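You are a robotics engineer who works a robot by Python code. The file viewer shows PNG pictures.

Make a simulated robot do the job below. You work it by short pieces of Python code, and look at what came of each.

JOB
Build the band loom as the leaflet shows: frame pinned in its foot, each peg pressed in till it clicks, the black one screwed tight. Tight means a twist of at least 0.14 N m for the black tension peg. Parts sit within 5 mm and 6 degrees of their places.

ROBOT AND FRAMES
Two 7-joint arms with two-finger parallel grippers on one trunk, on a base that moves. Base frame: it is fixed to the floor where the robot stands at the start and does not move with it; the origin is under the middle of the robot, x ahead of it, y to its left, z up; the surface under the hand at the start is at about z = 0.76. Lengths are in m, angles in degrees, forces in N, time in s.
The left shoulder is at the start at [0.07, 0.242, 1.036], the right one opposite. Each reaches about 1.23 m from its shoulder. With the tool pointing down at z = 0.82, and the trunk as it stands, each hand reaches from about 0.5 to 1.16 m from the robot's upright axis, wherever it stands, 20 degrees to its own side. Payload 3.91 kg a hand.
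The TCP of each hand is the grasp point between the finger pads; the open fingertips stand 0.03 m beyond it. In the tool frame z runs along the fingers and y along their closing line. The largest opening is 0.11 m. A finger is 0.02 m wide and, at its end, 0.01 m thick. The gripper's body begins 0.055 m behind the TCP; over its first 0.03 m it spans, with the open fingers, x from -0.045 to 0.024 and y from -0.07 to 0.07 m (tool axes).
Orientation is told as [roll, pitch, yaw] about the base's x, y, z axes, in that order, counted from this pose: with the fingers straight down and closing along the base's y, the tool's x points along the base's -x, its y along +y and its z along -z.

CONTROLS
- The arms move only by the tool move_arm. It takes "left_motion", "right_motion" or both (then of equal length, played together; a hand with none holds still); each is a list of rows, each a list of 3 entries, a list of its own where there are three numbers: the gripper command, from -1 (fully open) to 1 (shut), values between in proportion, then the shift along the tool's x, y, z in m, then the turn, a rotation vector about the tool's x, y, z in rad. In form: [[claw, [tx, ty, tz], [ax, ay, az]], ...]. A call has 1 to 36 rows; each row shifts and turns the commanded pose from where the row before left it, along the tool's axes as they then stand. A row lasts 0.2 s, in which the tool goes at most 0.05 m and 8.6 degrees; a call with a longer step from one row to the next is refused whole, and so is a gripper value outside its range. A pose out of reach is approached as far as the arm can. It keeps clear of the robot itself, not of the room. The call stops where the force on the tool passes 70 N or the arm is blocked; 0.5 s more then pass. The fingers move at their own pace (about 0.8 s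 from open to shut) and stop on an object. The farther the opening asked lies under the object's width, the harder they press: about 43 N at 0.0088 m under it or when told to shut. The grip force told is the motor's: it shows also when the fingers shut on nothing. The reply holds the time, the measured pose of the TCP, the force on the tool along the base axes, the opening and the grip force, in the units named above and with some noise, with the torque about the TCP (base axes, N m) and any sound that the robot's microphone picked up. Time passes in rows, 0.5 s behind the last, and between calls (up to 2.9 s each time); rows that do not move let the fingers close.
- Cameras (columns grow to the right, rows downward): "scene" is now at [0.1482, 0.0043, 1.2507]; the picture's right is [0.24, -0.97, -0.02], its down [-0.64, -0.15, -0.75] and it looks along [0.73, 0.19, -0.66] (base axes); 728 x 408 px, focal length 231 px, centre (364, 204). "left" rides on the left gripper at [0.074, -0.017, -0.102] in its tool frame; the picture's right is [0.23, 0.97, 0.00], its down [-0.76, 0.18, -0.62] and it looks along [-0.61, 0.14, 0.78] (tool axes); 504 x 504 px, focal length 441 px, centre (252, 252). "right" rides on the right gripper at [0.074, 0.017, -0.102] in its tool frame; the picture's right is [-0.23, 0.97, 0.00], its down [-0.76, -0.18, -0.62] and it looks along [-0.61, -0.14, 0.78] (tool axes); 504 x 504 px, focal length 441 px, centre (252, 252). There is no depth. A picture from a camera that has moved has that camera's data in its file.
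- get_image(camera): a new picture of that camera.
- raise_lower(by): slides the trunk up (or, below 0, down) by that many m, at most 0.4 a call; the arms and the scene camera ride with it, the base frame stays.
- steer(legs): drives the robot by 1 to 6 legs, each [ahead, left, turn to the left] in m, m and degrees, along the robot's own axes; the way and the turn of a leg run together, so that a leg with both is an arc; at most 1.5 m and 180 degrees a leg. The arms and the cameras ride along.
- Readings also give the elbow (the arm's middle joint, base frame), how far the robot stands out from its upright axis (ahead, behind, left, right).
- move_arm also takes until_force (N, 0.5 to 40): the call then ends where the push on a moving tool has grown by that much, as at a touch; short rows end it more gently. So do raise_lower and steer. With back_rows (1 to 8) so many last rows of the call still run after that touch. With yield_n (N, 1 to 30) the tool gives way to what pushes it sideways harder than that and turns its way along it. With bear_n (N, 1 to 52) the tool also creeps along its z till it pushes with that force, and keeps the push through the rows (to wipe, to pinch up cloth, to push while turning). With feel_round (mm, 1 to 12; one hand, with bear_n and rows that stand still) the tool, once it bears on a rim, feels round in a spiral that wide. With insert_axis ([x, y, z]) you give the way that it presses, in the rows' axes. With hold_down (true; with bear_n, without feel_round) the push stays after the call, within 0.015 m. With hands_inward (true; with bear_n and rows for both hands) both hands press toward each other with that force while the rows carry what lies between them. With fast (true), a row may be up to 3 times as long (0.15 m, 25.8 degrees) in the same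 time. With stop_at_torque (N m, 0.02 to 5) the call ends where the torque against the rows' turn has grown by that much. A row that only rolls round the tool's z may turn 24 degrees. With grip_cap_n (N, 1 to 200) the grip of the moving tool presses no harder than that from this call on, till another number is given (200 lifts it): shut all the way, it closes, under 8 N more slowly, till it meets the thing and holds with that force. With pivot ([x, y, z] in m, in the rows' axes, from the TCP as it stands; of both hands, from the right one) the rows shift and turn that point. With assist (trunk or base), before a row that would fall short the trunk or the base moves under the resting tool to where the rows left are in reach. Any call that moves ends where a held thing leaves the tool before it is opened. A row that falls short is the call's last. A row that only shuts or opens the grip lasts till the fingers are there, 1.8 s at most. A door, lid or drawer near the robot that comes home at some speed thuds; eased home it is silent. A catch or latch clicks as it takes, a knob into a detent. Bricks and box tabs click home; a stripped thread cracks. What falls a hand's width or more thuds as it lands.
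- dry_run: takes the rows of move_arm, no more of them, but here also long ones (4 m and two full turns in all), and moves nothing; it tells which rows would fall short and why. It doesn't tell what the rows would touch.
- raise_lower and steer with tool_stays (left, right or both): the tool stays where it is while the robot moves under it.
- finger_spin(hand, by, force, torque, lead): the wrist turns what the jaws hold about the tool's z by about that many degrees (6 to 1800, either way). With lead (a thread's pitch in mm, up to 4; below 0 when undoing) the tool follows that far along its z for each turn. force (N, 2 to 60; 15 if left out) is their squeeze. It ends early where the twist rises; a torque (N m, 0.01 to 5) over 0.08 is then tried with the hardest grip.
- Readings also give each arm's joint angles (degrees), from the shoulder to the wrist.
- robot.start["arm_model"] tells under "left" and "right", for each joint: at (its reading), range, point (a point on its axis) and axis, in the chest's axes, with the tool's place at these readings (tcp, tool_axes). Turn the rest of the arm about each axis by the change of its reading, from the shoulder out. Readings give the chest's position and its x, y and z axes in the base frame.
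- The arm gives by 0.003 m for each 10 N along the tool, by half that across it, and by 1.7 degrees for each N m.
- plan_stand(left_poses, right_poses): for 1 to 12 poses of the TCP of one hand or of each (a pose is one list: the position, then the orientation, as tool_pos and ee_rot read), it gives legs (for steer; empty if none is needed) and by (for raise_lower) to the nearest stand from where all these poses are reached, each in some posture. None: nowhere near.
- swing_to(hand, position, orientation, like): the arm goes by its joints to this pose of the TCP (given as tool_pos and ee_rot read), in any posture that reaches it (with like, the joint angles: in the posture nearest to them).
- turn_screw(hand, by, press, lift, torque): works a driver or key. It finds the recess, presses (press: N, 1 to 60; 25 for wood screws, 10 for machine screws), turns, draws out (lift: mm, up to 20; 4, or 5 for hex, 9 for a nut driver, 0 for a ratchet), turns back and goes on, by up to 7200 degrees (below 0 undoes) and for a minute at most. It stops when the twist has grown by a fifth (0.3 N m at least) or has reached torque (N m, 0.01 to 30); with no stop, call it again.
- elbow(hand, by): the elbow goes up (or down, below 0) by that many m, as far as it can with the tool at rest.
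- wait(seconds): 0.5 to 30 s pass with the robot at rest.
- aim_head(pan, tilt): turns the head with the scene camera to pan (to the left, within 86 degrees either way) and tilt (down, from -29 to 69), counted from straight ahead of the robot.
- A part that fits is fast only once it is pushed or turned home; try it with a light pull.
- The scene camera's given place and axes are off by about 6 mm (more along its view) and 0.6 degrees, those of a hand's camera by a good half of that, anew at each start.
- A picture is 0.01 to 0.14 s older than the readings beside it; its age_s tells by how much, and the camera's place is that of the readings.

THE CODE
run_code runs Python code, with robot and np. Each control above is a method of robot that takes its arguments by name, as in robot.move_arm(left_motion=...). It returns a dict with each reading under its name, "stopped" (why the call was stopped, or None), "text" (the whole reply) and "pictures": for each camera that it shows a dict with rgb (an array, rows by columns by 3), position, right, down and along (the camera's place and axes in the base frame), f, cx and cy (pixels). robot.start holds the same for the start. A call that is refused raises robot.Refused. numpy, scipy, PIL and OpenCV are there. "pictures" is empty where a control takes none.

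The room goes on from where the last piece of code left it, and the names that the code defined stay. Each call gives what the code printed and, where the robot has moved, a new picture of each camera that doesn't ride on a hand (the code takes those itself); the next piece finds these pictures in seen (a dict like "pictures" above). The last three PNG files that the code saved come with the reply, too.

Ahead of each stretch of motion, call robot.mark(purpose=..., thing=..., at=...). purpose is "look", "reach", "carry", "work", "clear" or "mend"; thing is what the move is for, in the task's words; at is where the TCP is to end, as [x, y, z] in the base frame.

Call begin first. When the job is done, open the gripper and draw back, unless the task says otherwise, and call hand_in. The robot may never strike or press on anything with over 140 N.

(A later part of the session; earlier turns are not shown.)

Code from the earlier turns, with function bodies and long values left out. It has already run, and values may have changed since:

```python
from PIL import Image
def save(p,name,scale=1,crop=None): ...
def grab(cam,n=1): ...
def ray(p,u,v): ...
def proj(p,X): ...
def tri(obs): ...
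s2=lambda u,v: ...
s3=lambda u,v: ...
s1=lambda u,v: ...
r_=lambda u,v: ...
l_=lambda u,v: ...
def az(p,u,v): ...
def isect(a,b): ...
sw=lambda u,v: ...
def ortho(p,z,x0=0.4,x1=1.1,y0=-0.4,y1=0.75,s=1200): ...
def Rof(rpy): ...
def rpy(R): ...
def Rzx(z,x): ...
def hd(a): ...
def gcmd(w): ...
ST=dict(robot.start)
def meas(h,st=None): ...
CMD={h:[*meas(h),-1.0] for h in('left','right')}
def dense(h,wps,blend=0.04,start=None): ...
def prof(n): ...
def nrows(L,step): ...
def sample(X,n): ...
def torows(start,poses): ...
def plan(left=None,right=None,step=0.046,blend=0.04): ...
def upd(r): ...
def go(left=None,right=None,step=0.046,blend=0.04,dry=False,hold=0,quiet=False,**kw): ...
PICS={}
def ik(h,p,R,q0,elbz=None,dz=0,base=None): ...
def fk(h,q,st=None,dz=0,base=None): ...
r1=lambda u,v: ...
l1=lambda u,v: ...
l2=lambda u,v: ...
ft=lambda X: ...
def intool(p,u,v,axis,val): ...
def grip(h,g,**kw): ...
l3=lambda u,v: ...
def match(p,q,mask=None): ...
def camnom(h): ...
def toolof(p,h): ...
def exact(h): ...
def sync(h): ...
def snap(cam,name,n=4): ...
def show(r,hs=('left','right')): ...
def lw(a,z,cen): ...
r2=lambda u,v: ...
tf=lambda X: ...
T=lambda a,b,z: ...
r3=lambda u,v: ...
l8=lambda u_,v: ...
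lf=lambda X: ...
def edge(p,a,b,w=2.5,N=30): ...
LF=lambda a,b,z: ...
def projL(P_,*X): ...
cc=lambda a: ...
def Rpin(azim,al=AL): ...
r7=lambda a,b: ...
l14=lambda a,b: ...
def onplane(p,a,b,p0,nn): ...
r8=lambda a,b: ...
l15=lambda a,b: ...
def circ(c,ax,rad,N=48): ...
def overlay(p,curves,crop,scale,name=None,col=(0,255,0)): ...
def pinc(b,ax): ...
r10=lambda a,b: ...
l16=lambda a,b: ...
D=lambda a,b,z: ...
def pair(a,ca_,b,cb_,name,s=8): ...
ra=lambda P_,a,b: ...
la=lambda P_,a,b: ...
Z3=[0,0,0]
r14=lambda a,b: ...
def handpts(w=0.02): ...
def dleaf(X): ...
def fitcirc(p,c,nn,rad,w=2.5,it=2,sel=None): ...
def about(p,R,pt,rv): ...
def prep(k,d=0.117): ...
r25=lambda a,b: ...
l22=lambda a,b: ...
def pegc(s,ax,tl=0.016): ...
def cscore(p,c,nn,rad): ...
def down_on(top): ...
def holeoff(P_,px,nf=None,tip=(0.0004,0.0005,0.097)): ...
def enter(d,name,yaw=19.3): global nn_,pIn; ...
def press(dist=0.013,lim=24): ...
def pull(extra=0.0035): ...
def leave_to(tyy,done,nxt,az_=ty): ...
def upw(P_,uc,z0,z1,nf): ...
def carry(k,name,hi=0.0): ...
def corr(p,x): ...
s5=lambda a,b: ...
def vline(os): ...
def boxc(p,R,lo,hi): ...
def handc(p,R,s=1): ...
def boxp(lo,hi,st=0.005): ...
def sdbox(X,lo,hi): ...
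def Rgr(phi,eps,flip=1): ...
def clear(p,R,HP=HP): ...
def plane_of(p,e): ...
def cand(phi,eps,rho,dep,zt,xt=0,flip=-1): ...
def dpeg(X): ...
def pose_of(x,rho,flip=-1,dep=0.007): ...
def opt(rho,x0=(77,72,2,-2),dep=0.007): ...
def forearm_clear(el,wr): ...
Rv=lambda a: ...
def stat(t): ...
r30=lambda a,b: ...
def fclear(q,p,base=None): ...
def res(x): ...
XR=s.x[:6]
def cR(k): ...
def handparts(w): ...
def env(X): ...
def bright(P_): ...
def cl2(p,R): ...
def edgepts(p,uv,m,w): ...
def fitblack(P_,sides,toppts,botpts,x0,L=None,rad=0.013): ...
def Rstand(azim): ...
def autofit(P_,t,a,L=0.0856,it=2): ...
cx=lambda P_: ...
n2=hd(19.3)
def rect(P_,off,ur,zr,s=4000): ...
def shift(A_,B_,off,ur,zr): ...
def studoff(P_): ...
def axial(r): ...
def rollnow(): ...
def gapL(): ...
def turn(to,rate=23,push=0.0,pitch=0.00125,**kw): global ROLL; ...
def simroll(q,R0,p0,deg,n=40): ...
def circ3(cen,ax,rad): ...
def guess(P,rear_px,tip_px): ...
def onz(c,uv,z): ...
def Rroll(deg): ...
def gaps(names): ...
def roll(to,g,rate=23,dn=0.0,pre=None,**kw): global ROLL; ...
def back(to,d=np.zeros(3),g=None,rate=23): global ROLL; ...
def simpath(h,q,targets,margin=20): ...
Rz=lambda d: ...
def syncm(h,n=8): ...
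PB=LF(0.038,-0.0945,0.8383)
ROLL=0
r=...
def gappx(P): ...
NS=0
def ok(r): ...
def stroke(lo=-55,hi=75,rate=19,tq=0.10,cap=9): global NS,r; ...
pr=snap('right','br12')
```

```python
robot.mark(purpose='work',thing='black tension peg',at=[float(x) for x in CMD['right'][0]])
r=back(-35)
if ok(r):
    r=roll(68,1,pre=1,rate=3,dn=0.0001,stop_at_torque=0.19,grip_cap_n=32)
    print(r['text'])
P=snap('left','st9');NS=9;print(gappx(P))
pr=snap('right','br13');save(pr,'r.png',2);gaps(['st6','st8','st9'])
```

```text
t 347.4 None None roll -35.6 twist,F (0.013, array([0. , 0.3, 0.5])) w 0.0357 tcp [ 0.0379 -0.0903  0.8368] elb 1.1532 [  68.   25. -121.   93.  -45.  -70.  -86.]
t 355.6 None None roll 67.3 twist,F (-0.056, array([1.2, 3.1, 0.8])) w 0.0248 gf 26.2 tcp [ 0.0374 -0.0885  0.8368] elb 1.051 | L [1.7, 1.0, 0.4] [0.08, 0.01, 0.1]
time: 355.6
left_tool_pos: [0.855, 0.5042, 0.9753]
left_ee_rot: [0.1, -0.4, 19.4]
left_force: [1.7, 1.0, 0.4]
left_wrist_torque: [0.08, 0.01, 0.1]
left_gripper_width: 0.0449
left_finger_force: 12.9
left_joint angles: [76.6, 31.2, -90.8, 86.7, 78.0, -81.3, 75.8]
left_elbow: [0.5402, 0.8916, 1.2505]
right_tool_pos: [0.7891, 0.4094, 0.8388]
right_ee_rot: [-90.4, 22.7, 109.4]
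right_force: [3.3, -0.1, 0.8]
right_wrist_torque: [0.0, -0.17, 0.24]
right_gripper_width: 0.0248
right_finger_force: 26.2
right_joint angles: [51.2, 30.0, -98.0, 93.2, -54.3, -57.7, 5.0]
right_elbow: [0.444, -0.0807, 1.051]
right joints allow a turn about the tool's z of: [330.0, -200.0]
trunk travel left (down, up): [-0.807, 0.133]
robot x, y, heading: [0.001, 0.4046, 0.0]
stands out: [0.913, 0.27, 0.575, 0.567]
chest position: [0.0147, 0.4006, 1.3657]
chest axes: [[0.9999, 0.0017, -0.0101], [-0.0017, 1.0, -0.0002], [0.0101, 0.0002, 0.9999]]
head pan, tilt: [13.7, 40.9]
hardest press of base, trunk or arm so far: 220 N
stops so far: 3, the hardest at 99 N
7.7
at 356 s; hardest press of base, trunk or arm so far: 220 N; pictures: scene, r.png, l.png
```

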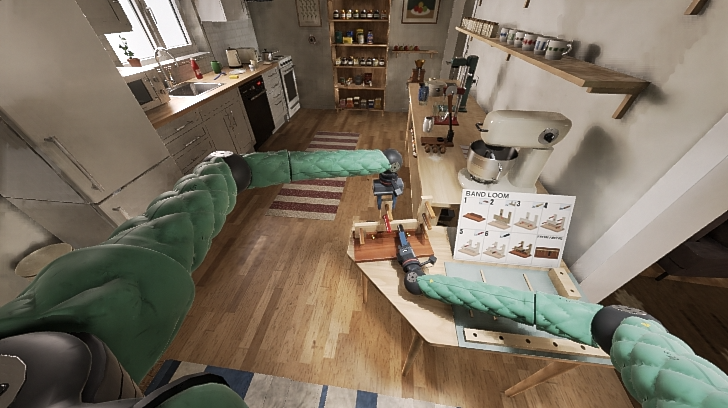

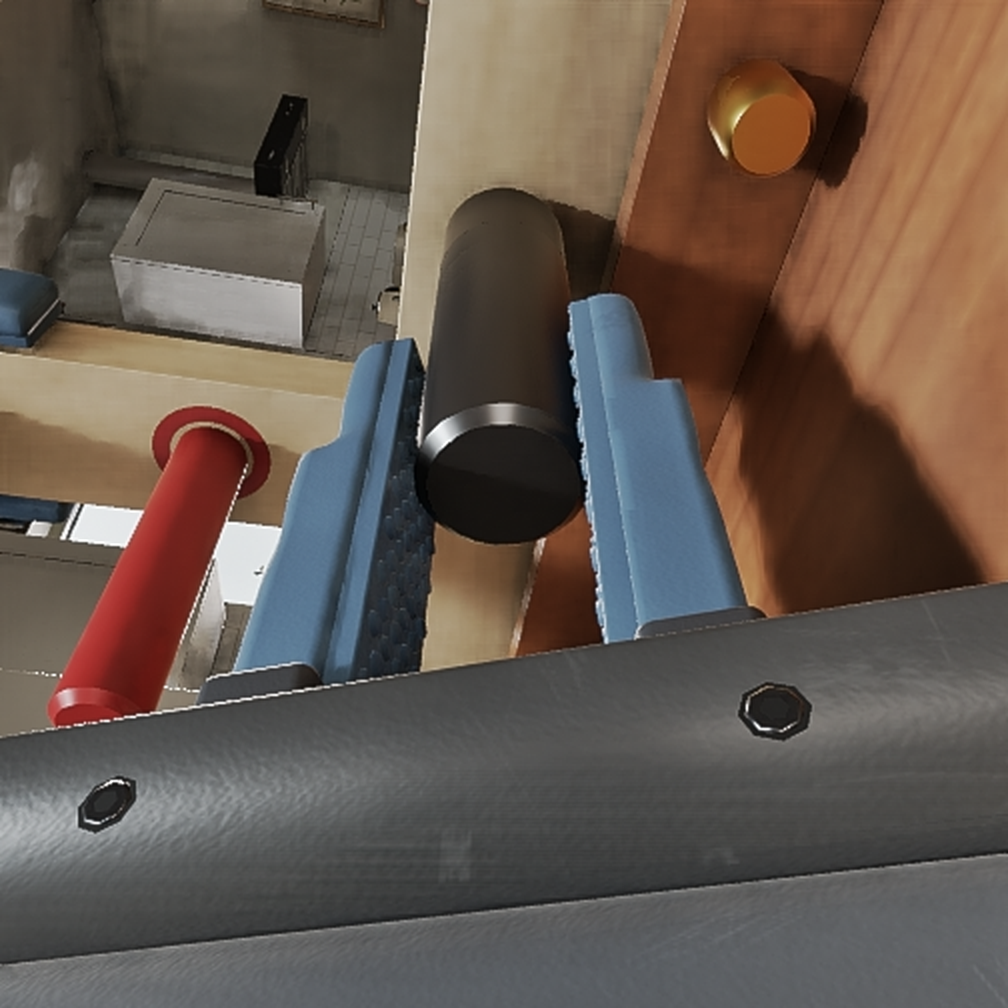

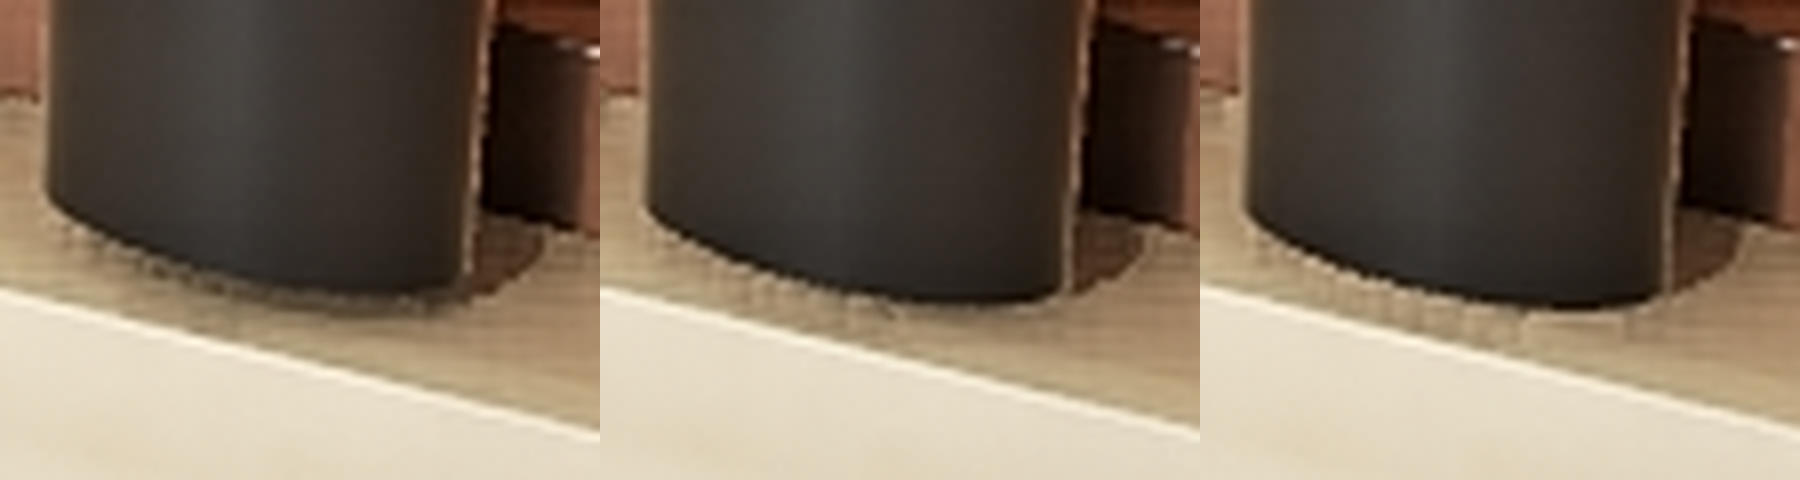

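```python
robot.mark(purpose='work',thing='black tension peg',at=[float(x) for x in CMD['right'][0]])
r=roll(84,1,rate=3,stop_at_torque=0.14)
print(r['right_wrist_torque'],r['right_force'],[k for k in r if 'leant' in k or 'torque' in k])
P=snap('left','st10');NS=10;print(gappx(P));gaps(['st8','st9','st10'])
```

```text
t 357.0 None None roll 83.4 twist,F (-0.009, array([-1.2,  5.4, -0.1])) w 0.0248 gf 26.3 tcp [ 0.0375 -0.09    0.8388] elb 1.038 | L [1.8, -0.2, -0.2] [0.17, 0.13, 0.15]
[0.05, -0.17, 0.02] [4.7, 2.9, -0.1] ['left_wrist_torque', 'right_wrist_torque']
20.52
at 357 s; hardest press of base, trunk or arm so far: 220 N; pictures: scene, l.png
```

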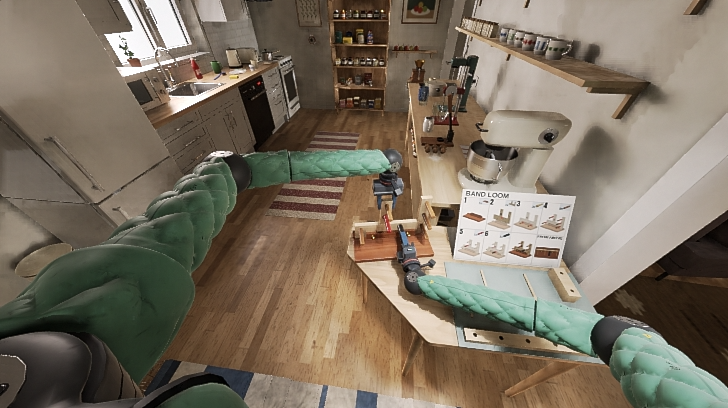

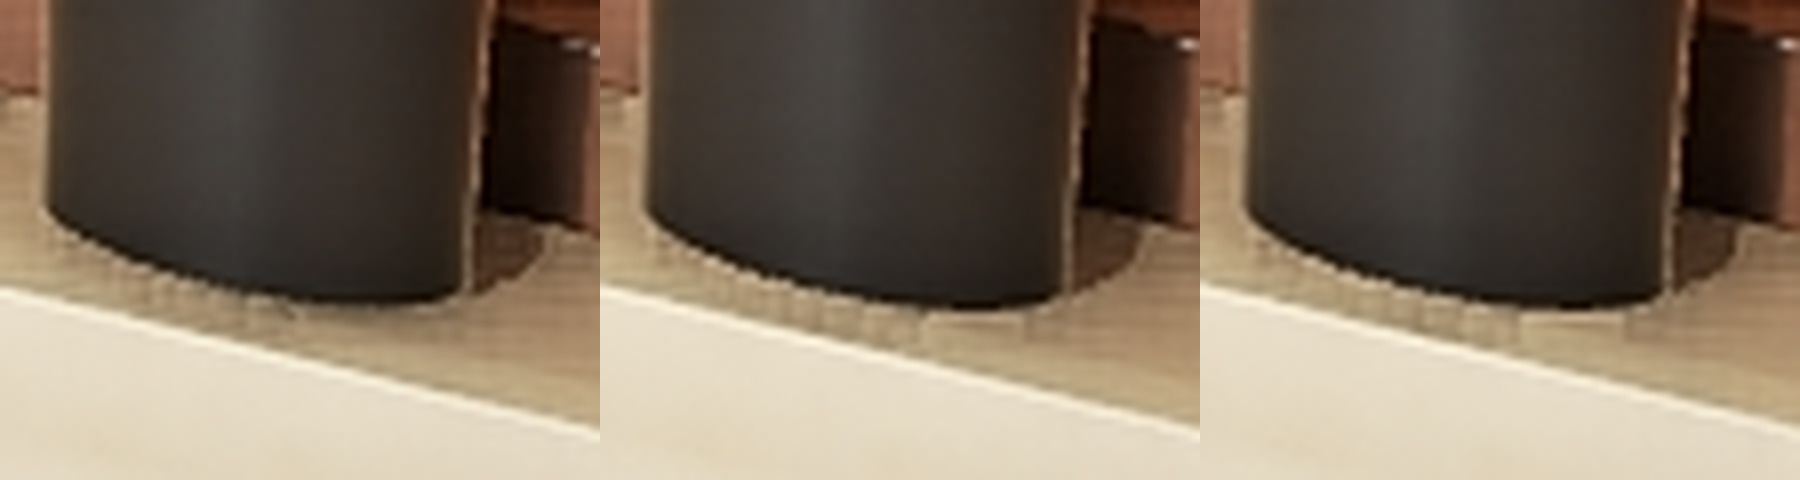

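```python
def gappx(P):
    g=P['rgb'].astype(float).mean(2);out=[]
    for c in range(105,116):
        col=g[:,c];d=np.diff(col)
        j=int(np.argmax((col>195)&(np.arange(len(col))>33)));j=j-3+np.argmax(d[j-3:j+1]);w=np.clip(d[j-1:j+2],0,None);e2=(w@np.arange(j-1,j+2))/w.sum()
        i=10+np.argmax(d[10:j-2]);w=np.clip(d[i-1:i+2],0,None);e1=(w@np.arange(i-1,i+2))/w.sum()
        out.append(e2-e1)
    return round(float(np.mean(out)),2)
print([(n_,gappx(PICS[n_])) for n_ in ['st%d'%i for i in range(1,11)]])
robot.mark(purpose='work',thing='black tension peg',at=[float(x) for x in CMD['right'][0]])
r=back(-45)
if ok(r):
    r=roll(70,1,pre=1,rate=4,dn=0.0004,stop_at_torque=0.17,grip_cap_n=32)
    print(r['right_wrist_torque'],r['right_force'],[k for k in r if 'leant' in k])
P=snap('left','st11');NS=11;print(gappx(P));gaps(['st8','st10','st11'])
```

```text
[('st1', 13.79), ('st2', 13.07), ('st3', 11.6), ('st4', 11.12), ('st5', 9.94), ('st6', 8.94), ('st7', 8.12), ('st8', 7.22), ('st9', 6.54), ('st10', 6.36)]
t 359.1 None None roll -45.5 twist,F (-0.01, array([ 0.2, -0.3, -0.2])) w 0.0357 tcp [ 0.0376 -0.09    0.8393] elb 1.163 [  69.   24. -124.   93.  -44.  -72.  -95.]
t 363.6 stopped in row 16 (right hand): the torque grew by the amount asked; the commanded pose is now the measured one None roll 9.0 twist,F (0.142, array([0.1, 1. , 0.5])) w 0.0244 gf 28.4 tcp [ 0.0368 -0.0899  0.8376] elb 1.1063 | L [-0.6, 0.7, 0.3] [-0.1, -0.01, -0.03]
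[0.14, 0.03, -0.01] [1.0, 0.2, 0.5] []
6.11
at 364 s; hardest press of base, trunk or arm so far: 220 N; pictures: scene, l.png
```

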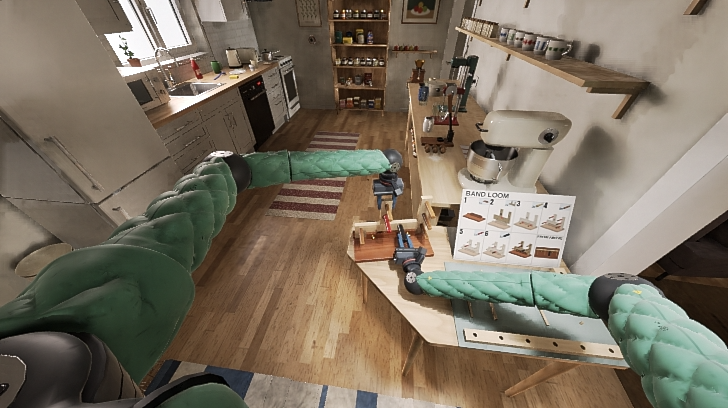

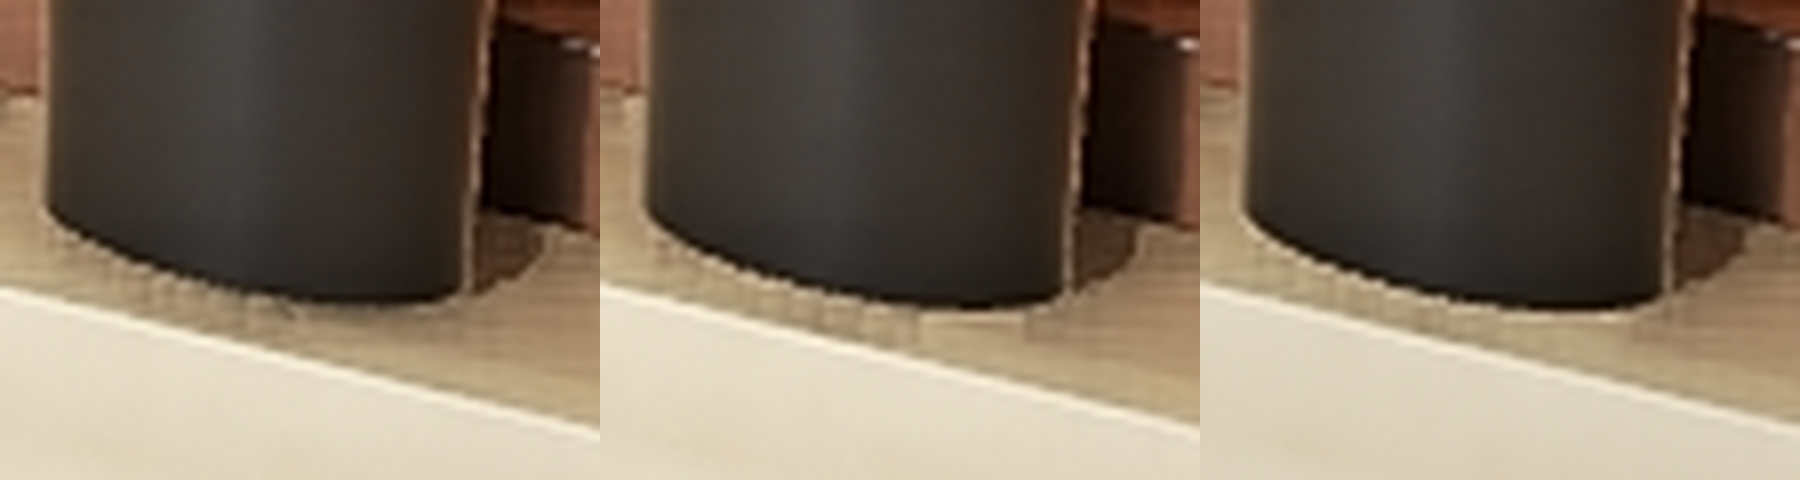

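```python
robot.mark(purpose='work',thing='black tension peg',at=[float(x) for x in CMD['right'][0]])
r=roll(ROLL+2.0,1,rate=0.5,stop_at_torque=0.42)
print(r['right_wrist_torque'],r['right_force'],r.get('heard'))
```

```text
t 364.6 None None roll 10.3 twist,F (-0.187, array([-0.9, -1.2,  0. ])) w 0.0244 gf 28.7 tcp [ 0.0375 -0.0891  0.838 ] elb 1.1033 | L [1.1, 0.2, -0.3] [0.05, 0.01, -0.03]
[-0.17, -0.08, 0.0] [-1.4, 0.5, 0.0] None
at 365 s; hardest press of base, trunk or arm so far: 220 N; pictures: scene
```

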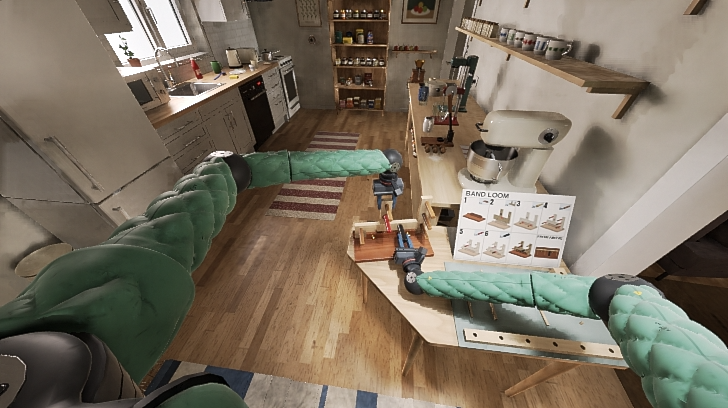

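```python
robot.mark(purpose='work',thing='black tension peg',at=[float(x) for x in CMD['right'][0]])
r=roll(ROLL+5.0,1,rate=1.0,stop_at_torque=0.10)
print(r['right_wrist_torque'],r['right_force'],r.get('heard'))
pl=snap('left','st12');pr=snap('right','br14');print(gappx(pl));save(np.hstack([pr['rgb'],pl['rgb']]),'r.png',1.8)
```

```text
t 365.8 None None roll 15.2 twist,F (-0.233, array([-0.9,  1.5,  0.3])) w 0.0244 gf 28.4 tcp [ 0.0369 -0.0899  0.8373] elb 1.0998 | L [-0.1, -0.2, 0.3] [-0.02, -0.02, 0.04]
[-0.24, -0.02, 0.01] [1.1, 1.3, 0.3] None
6.04
at 366 s; hardest press of base, trunk or arm so far: 220 N; pictures: scene, r.png
```

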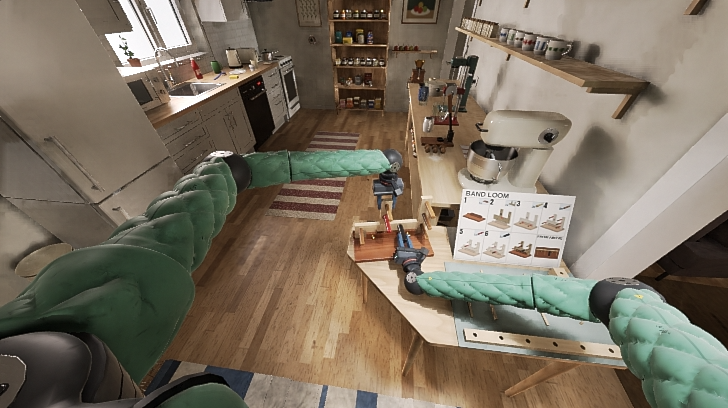

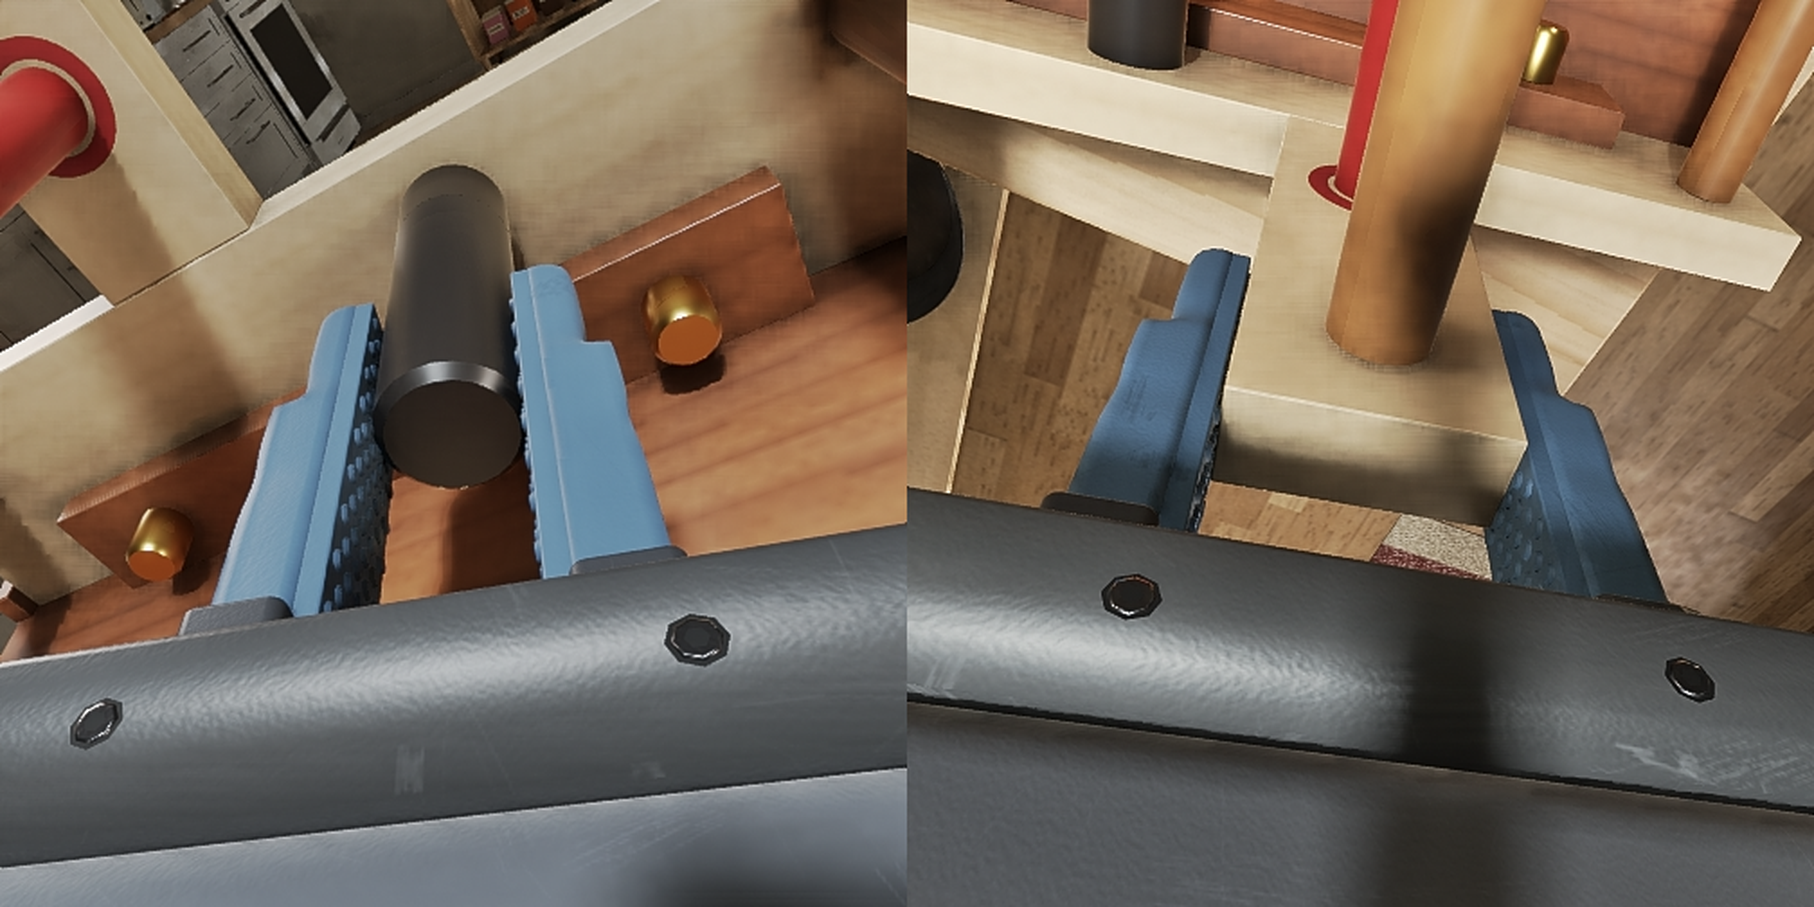

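```python
def cr(P,box,s): 
    a=np.clip(255*(P['rgb']/255.)**0.7,0,255)
    return np.array(Image.fromarray(a.astype(np.uint8)).crop(box).resize((int((box[2]-box[0])*s),int((box[3]-box[1])*s)),Image.LANCZOS))
pl=snap('left','f1',10);pr=snap('right','f2',10)
save(np.hstack([cr(pr,(50,265,130,345),7),cr(pr,(340,140,420,220),7),cr(pl,(315,0,395,80),7)]),'r.png')
print([k for k in PICS if k[0]=='L'])
save(np.hstack([cr(PICS[n_],(315,0,395,80),5) for n_ in ('L28','L31','L33','f1') if n_ in PICS]),'l.png')
# pin heads: triangulate from two rolled views
def ray(P,uv):
    c=corr(P,XR);d=np.array(c['along'])+np.array(c['right'])*(uv[0]-c['cx'])/c['f']+np.array(c['down'])*(uv[1]-c['cy'])/c['f'];return np.array(c['position']),d/np.linalg.norm(d)
save(np.hstack([cr(PICS['br13'],(345,20,425,100),7),cr(PICS['br8'],(0,225,80,305),7)]),'o.png')
```

```text
['L0', 'L1', 'L2', 'L3', 'L4', 'L5', 'L6', 'L7', 'L8', 'L9', 'L10', 'L11', 'L12', 'L13', 'L14', 'L15', 'L16', 'L17', 'L18', 'L19', 'L19b', 'L19c', 'L19d', 'L20', 'L21', 'L22', 'L23', 'L24', 'L25', 'L26', 'L27', 'L30', 'L31', 'L32', 'L33']
at 366 s; hardest press of base, trunk or arm so far: 220 N; pictures: r.png, l.png, o.png
```

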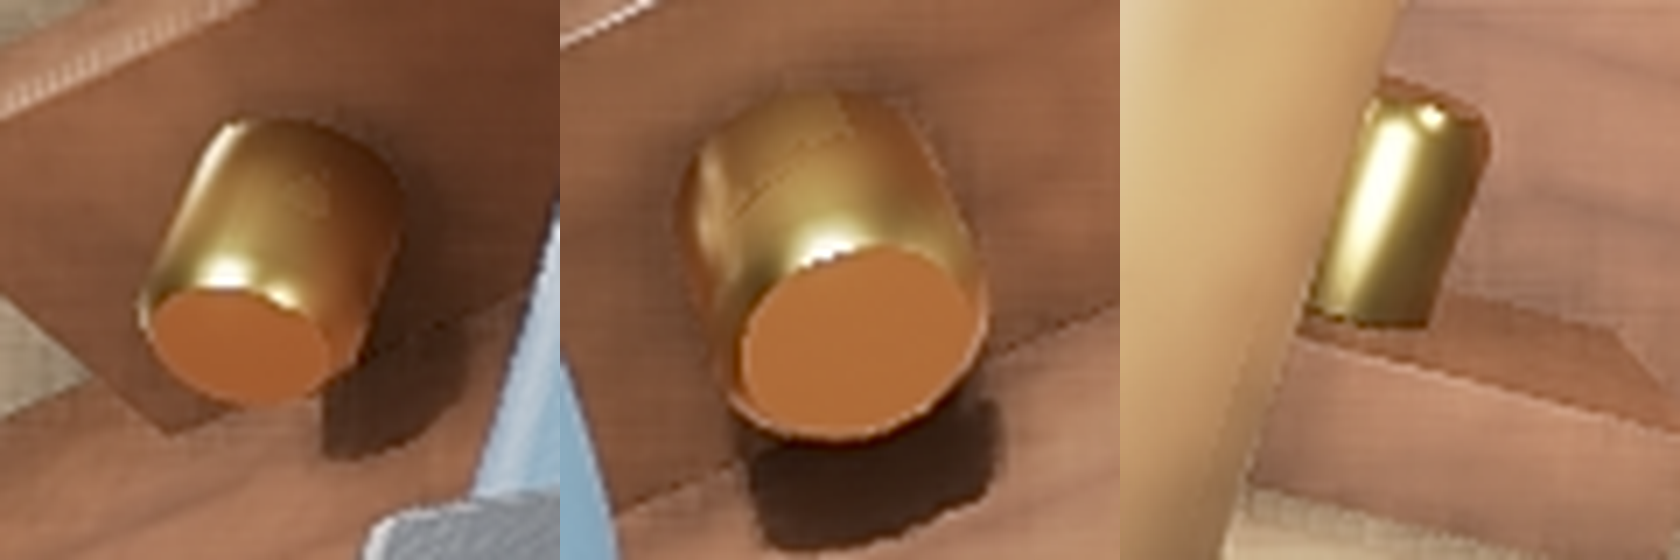

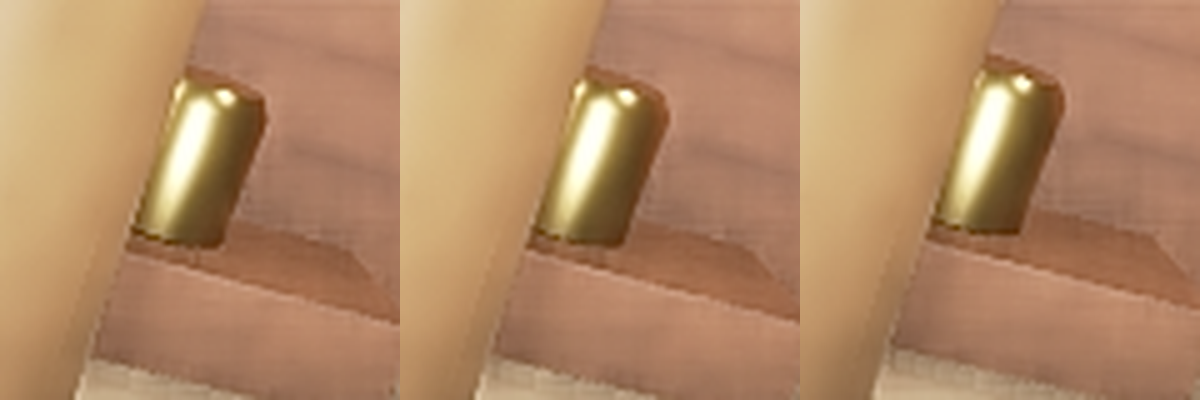

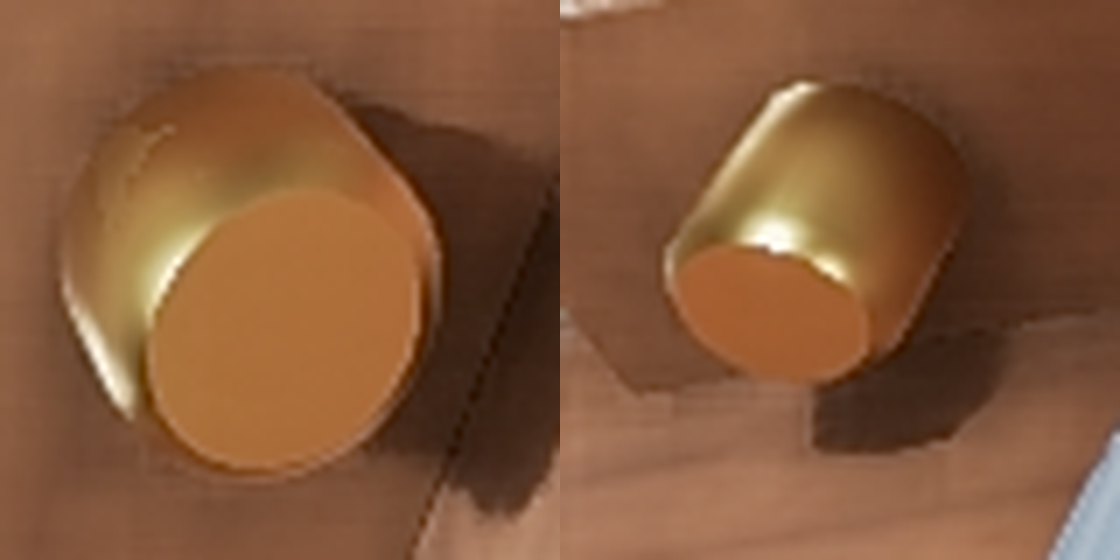

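```python
for uv in ((84.6,314.4),(382.9,188.9)):
    o,d=ray(pr,uv);print([lf(o+d*(z-o[2])/d[2]) for z in (0.796,0.799,0.802)])
pR,RR,_=CMD['right'];pL_,RL_,_=CMD['left']
gR=gcmd(0.05);gL=gcmd(0.07)
wR=[(pR-n2*0.06,RR,gR),(pR-n2*0.085+np.array([0,0,0.01]),RR,gR),(pR-n2*0.14+np.array([0,0,0.09]),RR,gR)]
wL=[(pL_+np.array([0,0,0.06]),RL_,gL),(pL_+np.array([0,0,0.09]),RL_,gL),(pL_+np.array([0,0,0.15])-n2*0.04,RL_,gL)]
P_=go(left=wL,right=wR,step=0.025,blend=0.03,dry=True)
qr=np.array(ST['right_joint angles']);p0,R0,_=fk('right',qr)
print(simpath('right',qr,[(p0+(x[0]-pR),R0,0) for x in P_['right']]))
ql=np.array(ST['left_joint angles']);p0,R0,_=fk('left',ql)
print(simpath('left',ql,[(p0+(x[0]-pL_),R0,0) for x in P_['left']]))
print([lf(x[0]).round(3).tolist() for x in P_['right']]);print([lf(x[0]).round(3).tolist() for x in P_['left']])
```

```text
[array([-0.0865, -0.0302,  0.796 ]), array([-0.082 , -0.0347,  0.799 ]), array([-0.0775, -0.0392,  0.802 ])]
[array([ 0.0758, -0.0323,  0.796 ]), array([ 0.0757, -0.0368,  0.799 ]), array([ 0.0757, -0.0412,  0.802 ])]
10 rows; every row is in reach
(array([  59.9607,   39.488 , -110.7055,  117.1936,  -49.5084,  -72.3113,
        -52.4624]), array([ 0.4559, -0.1573,  1.1288]), np.float64(1.0932193885670114))
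(array([ 84.3779,  33.7791, -86.7935,  96.2801,  84.3164, -90.2146,
        81.6979]), array([0.5501, 0.9148, 1.315 ]), np.float64(1.25055187059969))
[[0.037, -0.099, 0.838], [0.037, -0.117, 0.838], [0.036, -0.139, 0.838], [0.036, -0.161, 0.842], [0.036, -0.178, 0.854], [0.036, -0.192, 0.872], [0.035, -0.205, 0.891], [0.035, -0.217, 0.909], [0.035, -0.226, 0.921], [0.035, -0.23, 0.928]]
[[-0.029, 0.002, 0.982], [-0.029, 0.002, 0.998], [-0.029, 0.002, 1.018], [-0.029, 0.002, 1.038], [-0.029, 0.001, 1.057], [-0.029, -0.005, 1.075], [-0.029, -0.016, 1.092], [-0.03, -0.027, 1.108], [-0.03, -0.034, 1.119], [-0.03, -0.038, 1.124]]
at 366 s; hardest press of base, trunk or arm so far: 220 N; pictures: scene
```

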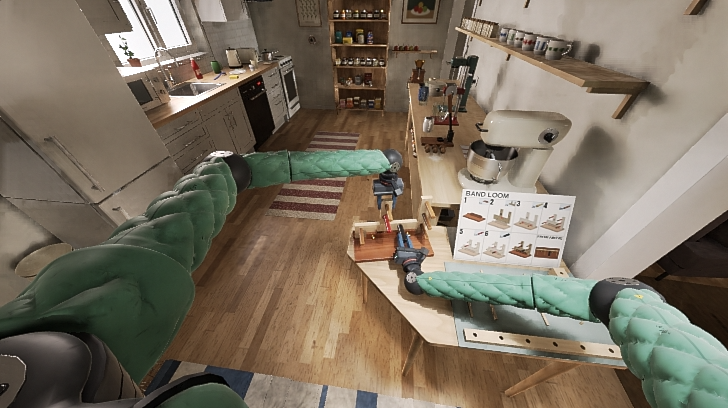

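```python
robot.mark(purpose='clear',thing='band loom',at=[float(x) for x in wR[-1][0]])
CMD['right'][2]=gR;CMD['left'][2]=gL
P_=plan(wL,wR,0.025,0.03)
rows={h:[[g_,Z3,Z3]]+[[g_,x[1],x[2]] for x in torows(CMD[h],P_[h])] for h,g_ in (('left',gL),('right',gR))}
r=robot.move_arm(left_motion=rows['left'],right_motion=rows['right']);upd(r);show(r);print(r.get('heard'))
for h in P_: CMD[h]=list(P_[h][-1])
pl=snap('left','e1',8);pr=snap('right','e2',8);S3=snap('scene','e3',10)
save(np.hstack([pr['rgb'],pl['rgb']]),'r.png',1.8);save(S3,'s.png',5,(335,165,640,385))
```

```text
t 368.7 stopped: None
  left [0.8148 0.4897 1.1262] [ 0.  -0.6 19.5] F [-0.8, -0.5, 0.3] T [-0.01, 0.0, 0.0] w 0.0699 gf 0.0 q [ 84  34 -87  96  84 -90  82] elb [0.54 0.91 1.32]
  right [0.6576 0.3636 0.927 ] [-90.3  74.2 109.4] F [0.1, -0.2, -0.1] T [-0.02, 0.01, 0.02] w 0.0501 gf 0.0 q [  60   39 -111  117  -49  -72  -52] elb [ 0.45 -0.16  1.13]
   hardest press of base, trunk or arm so far : 220 N
None
at 369 s; hardest press of base, trunk or arm so far: 220 N; pictures: scene, r.png, s.png
```

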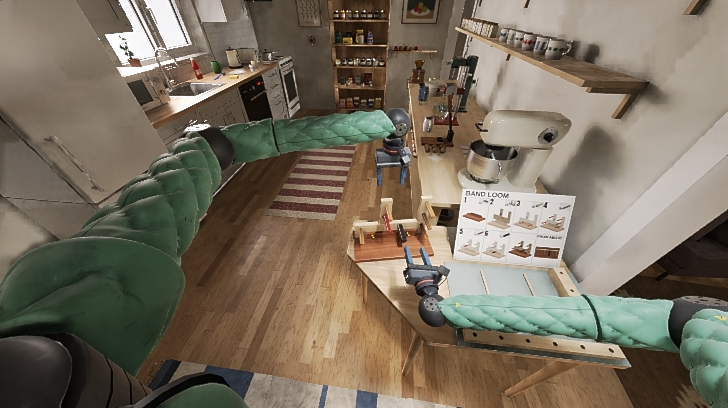

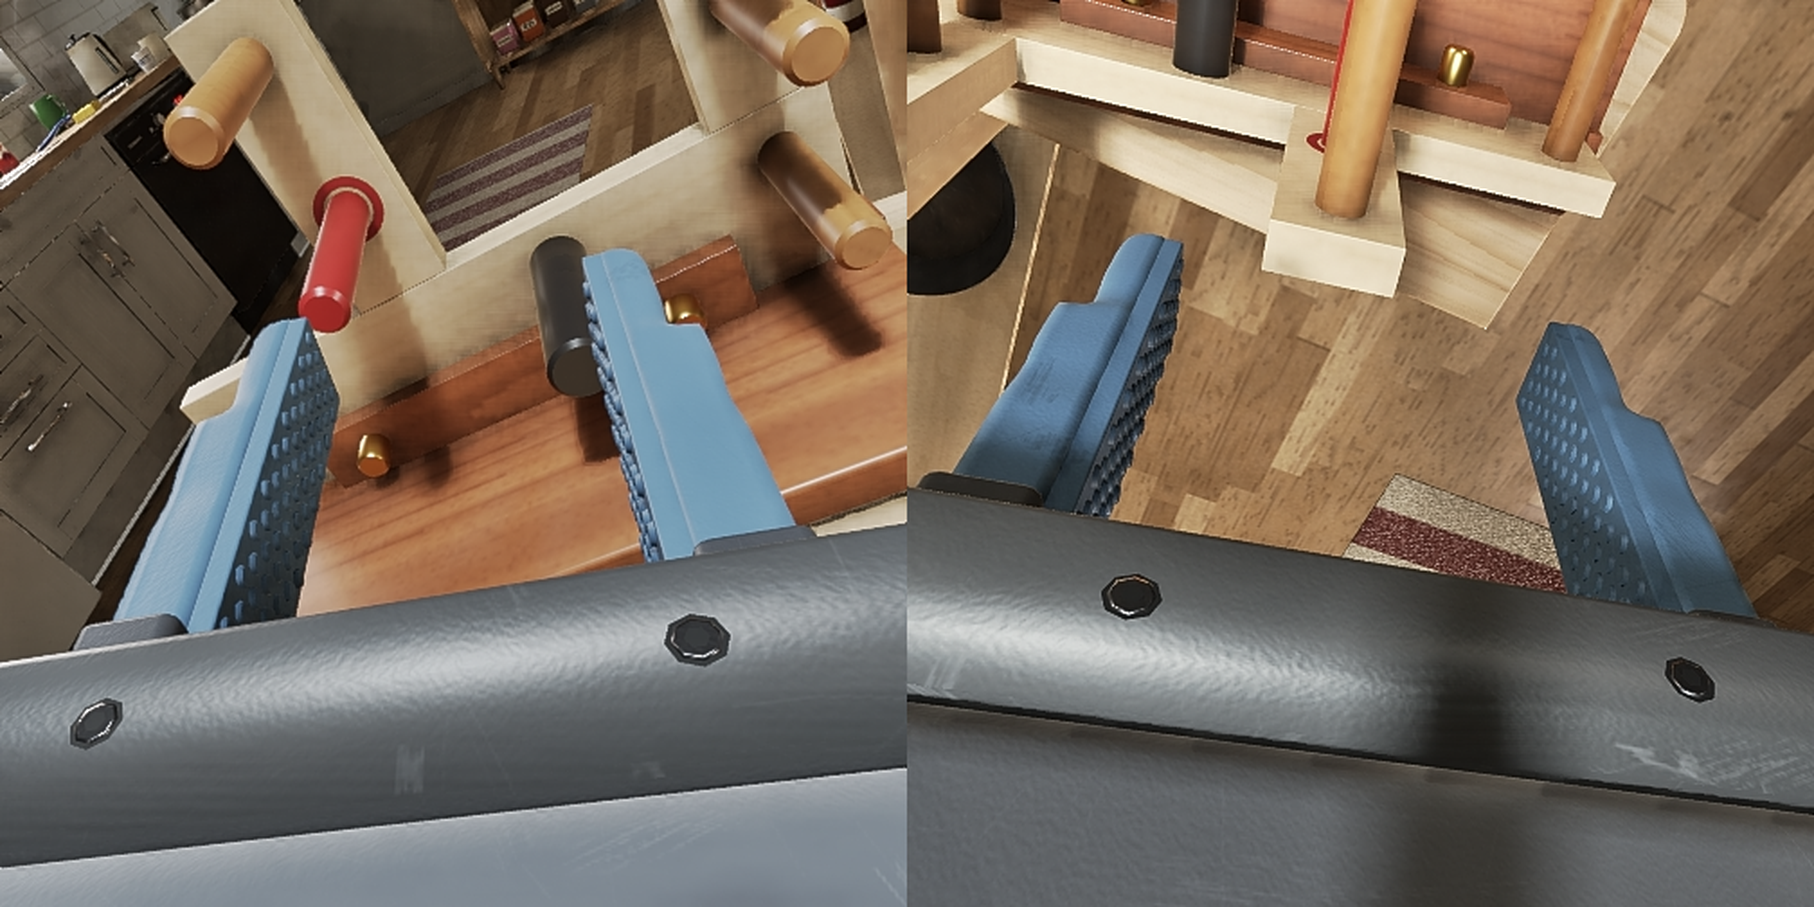

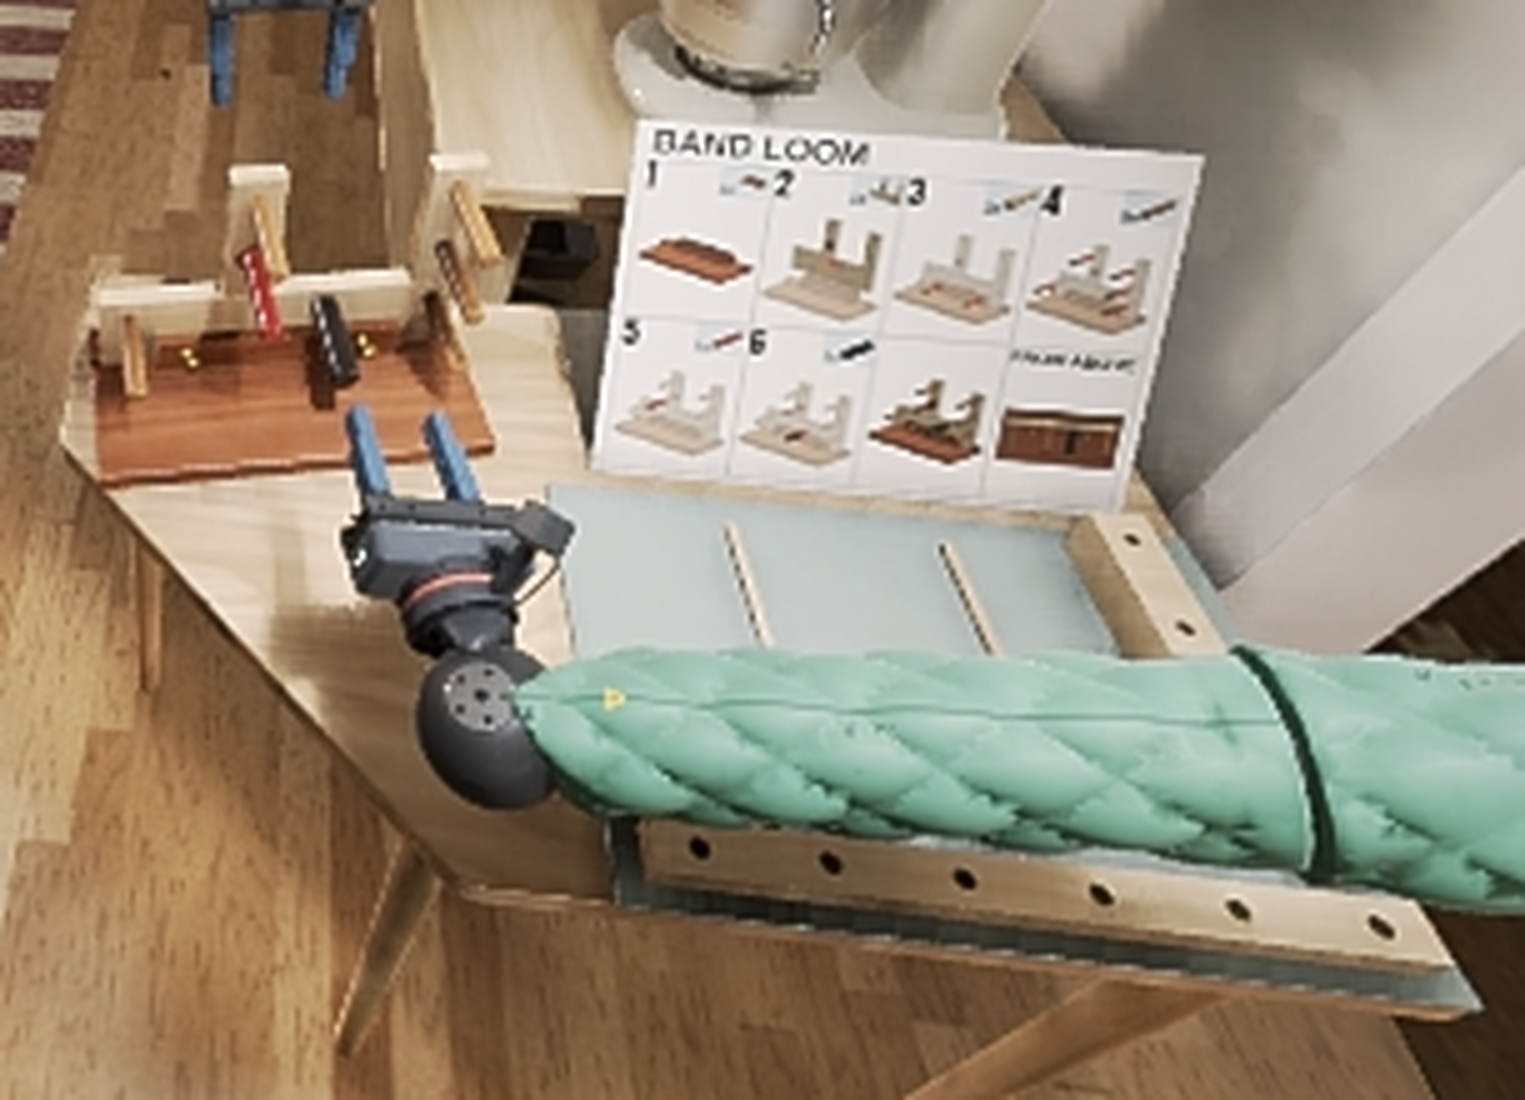

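Request:
hand_in()

```text
Handed in.
```

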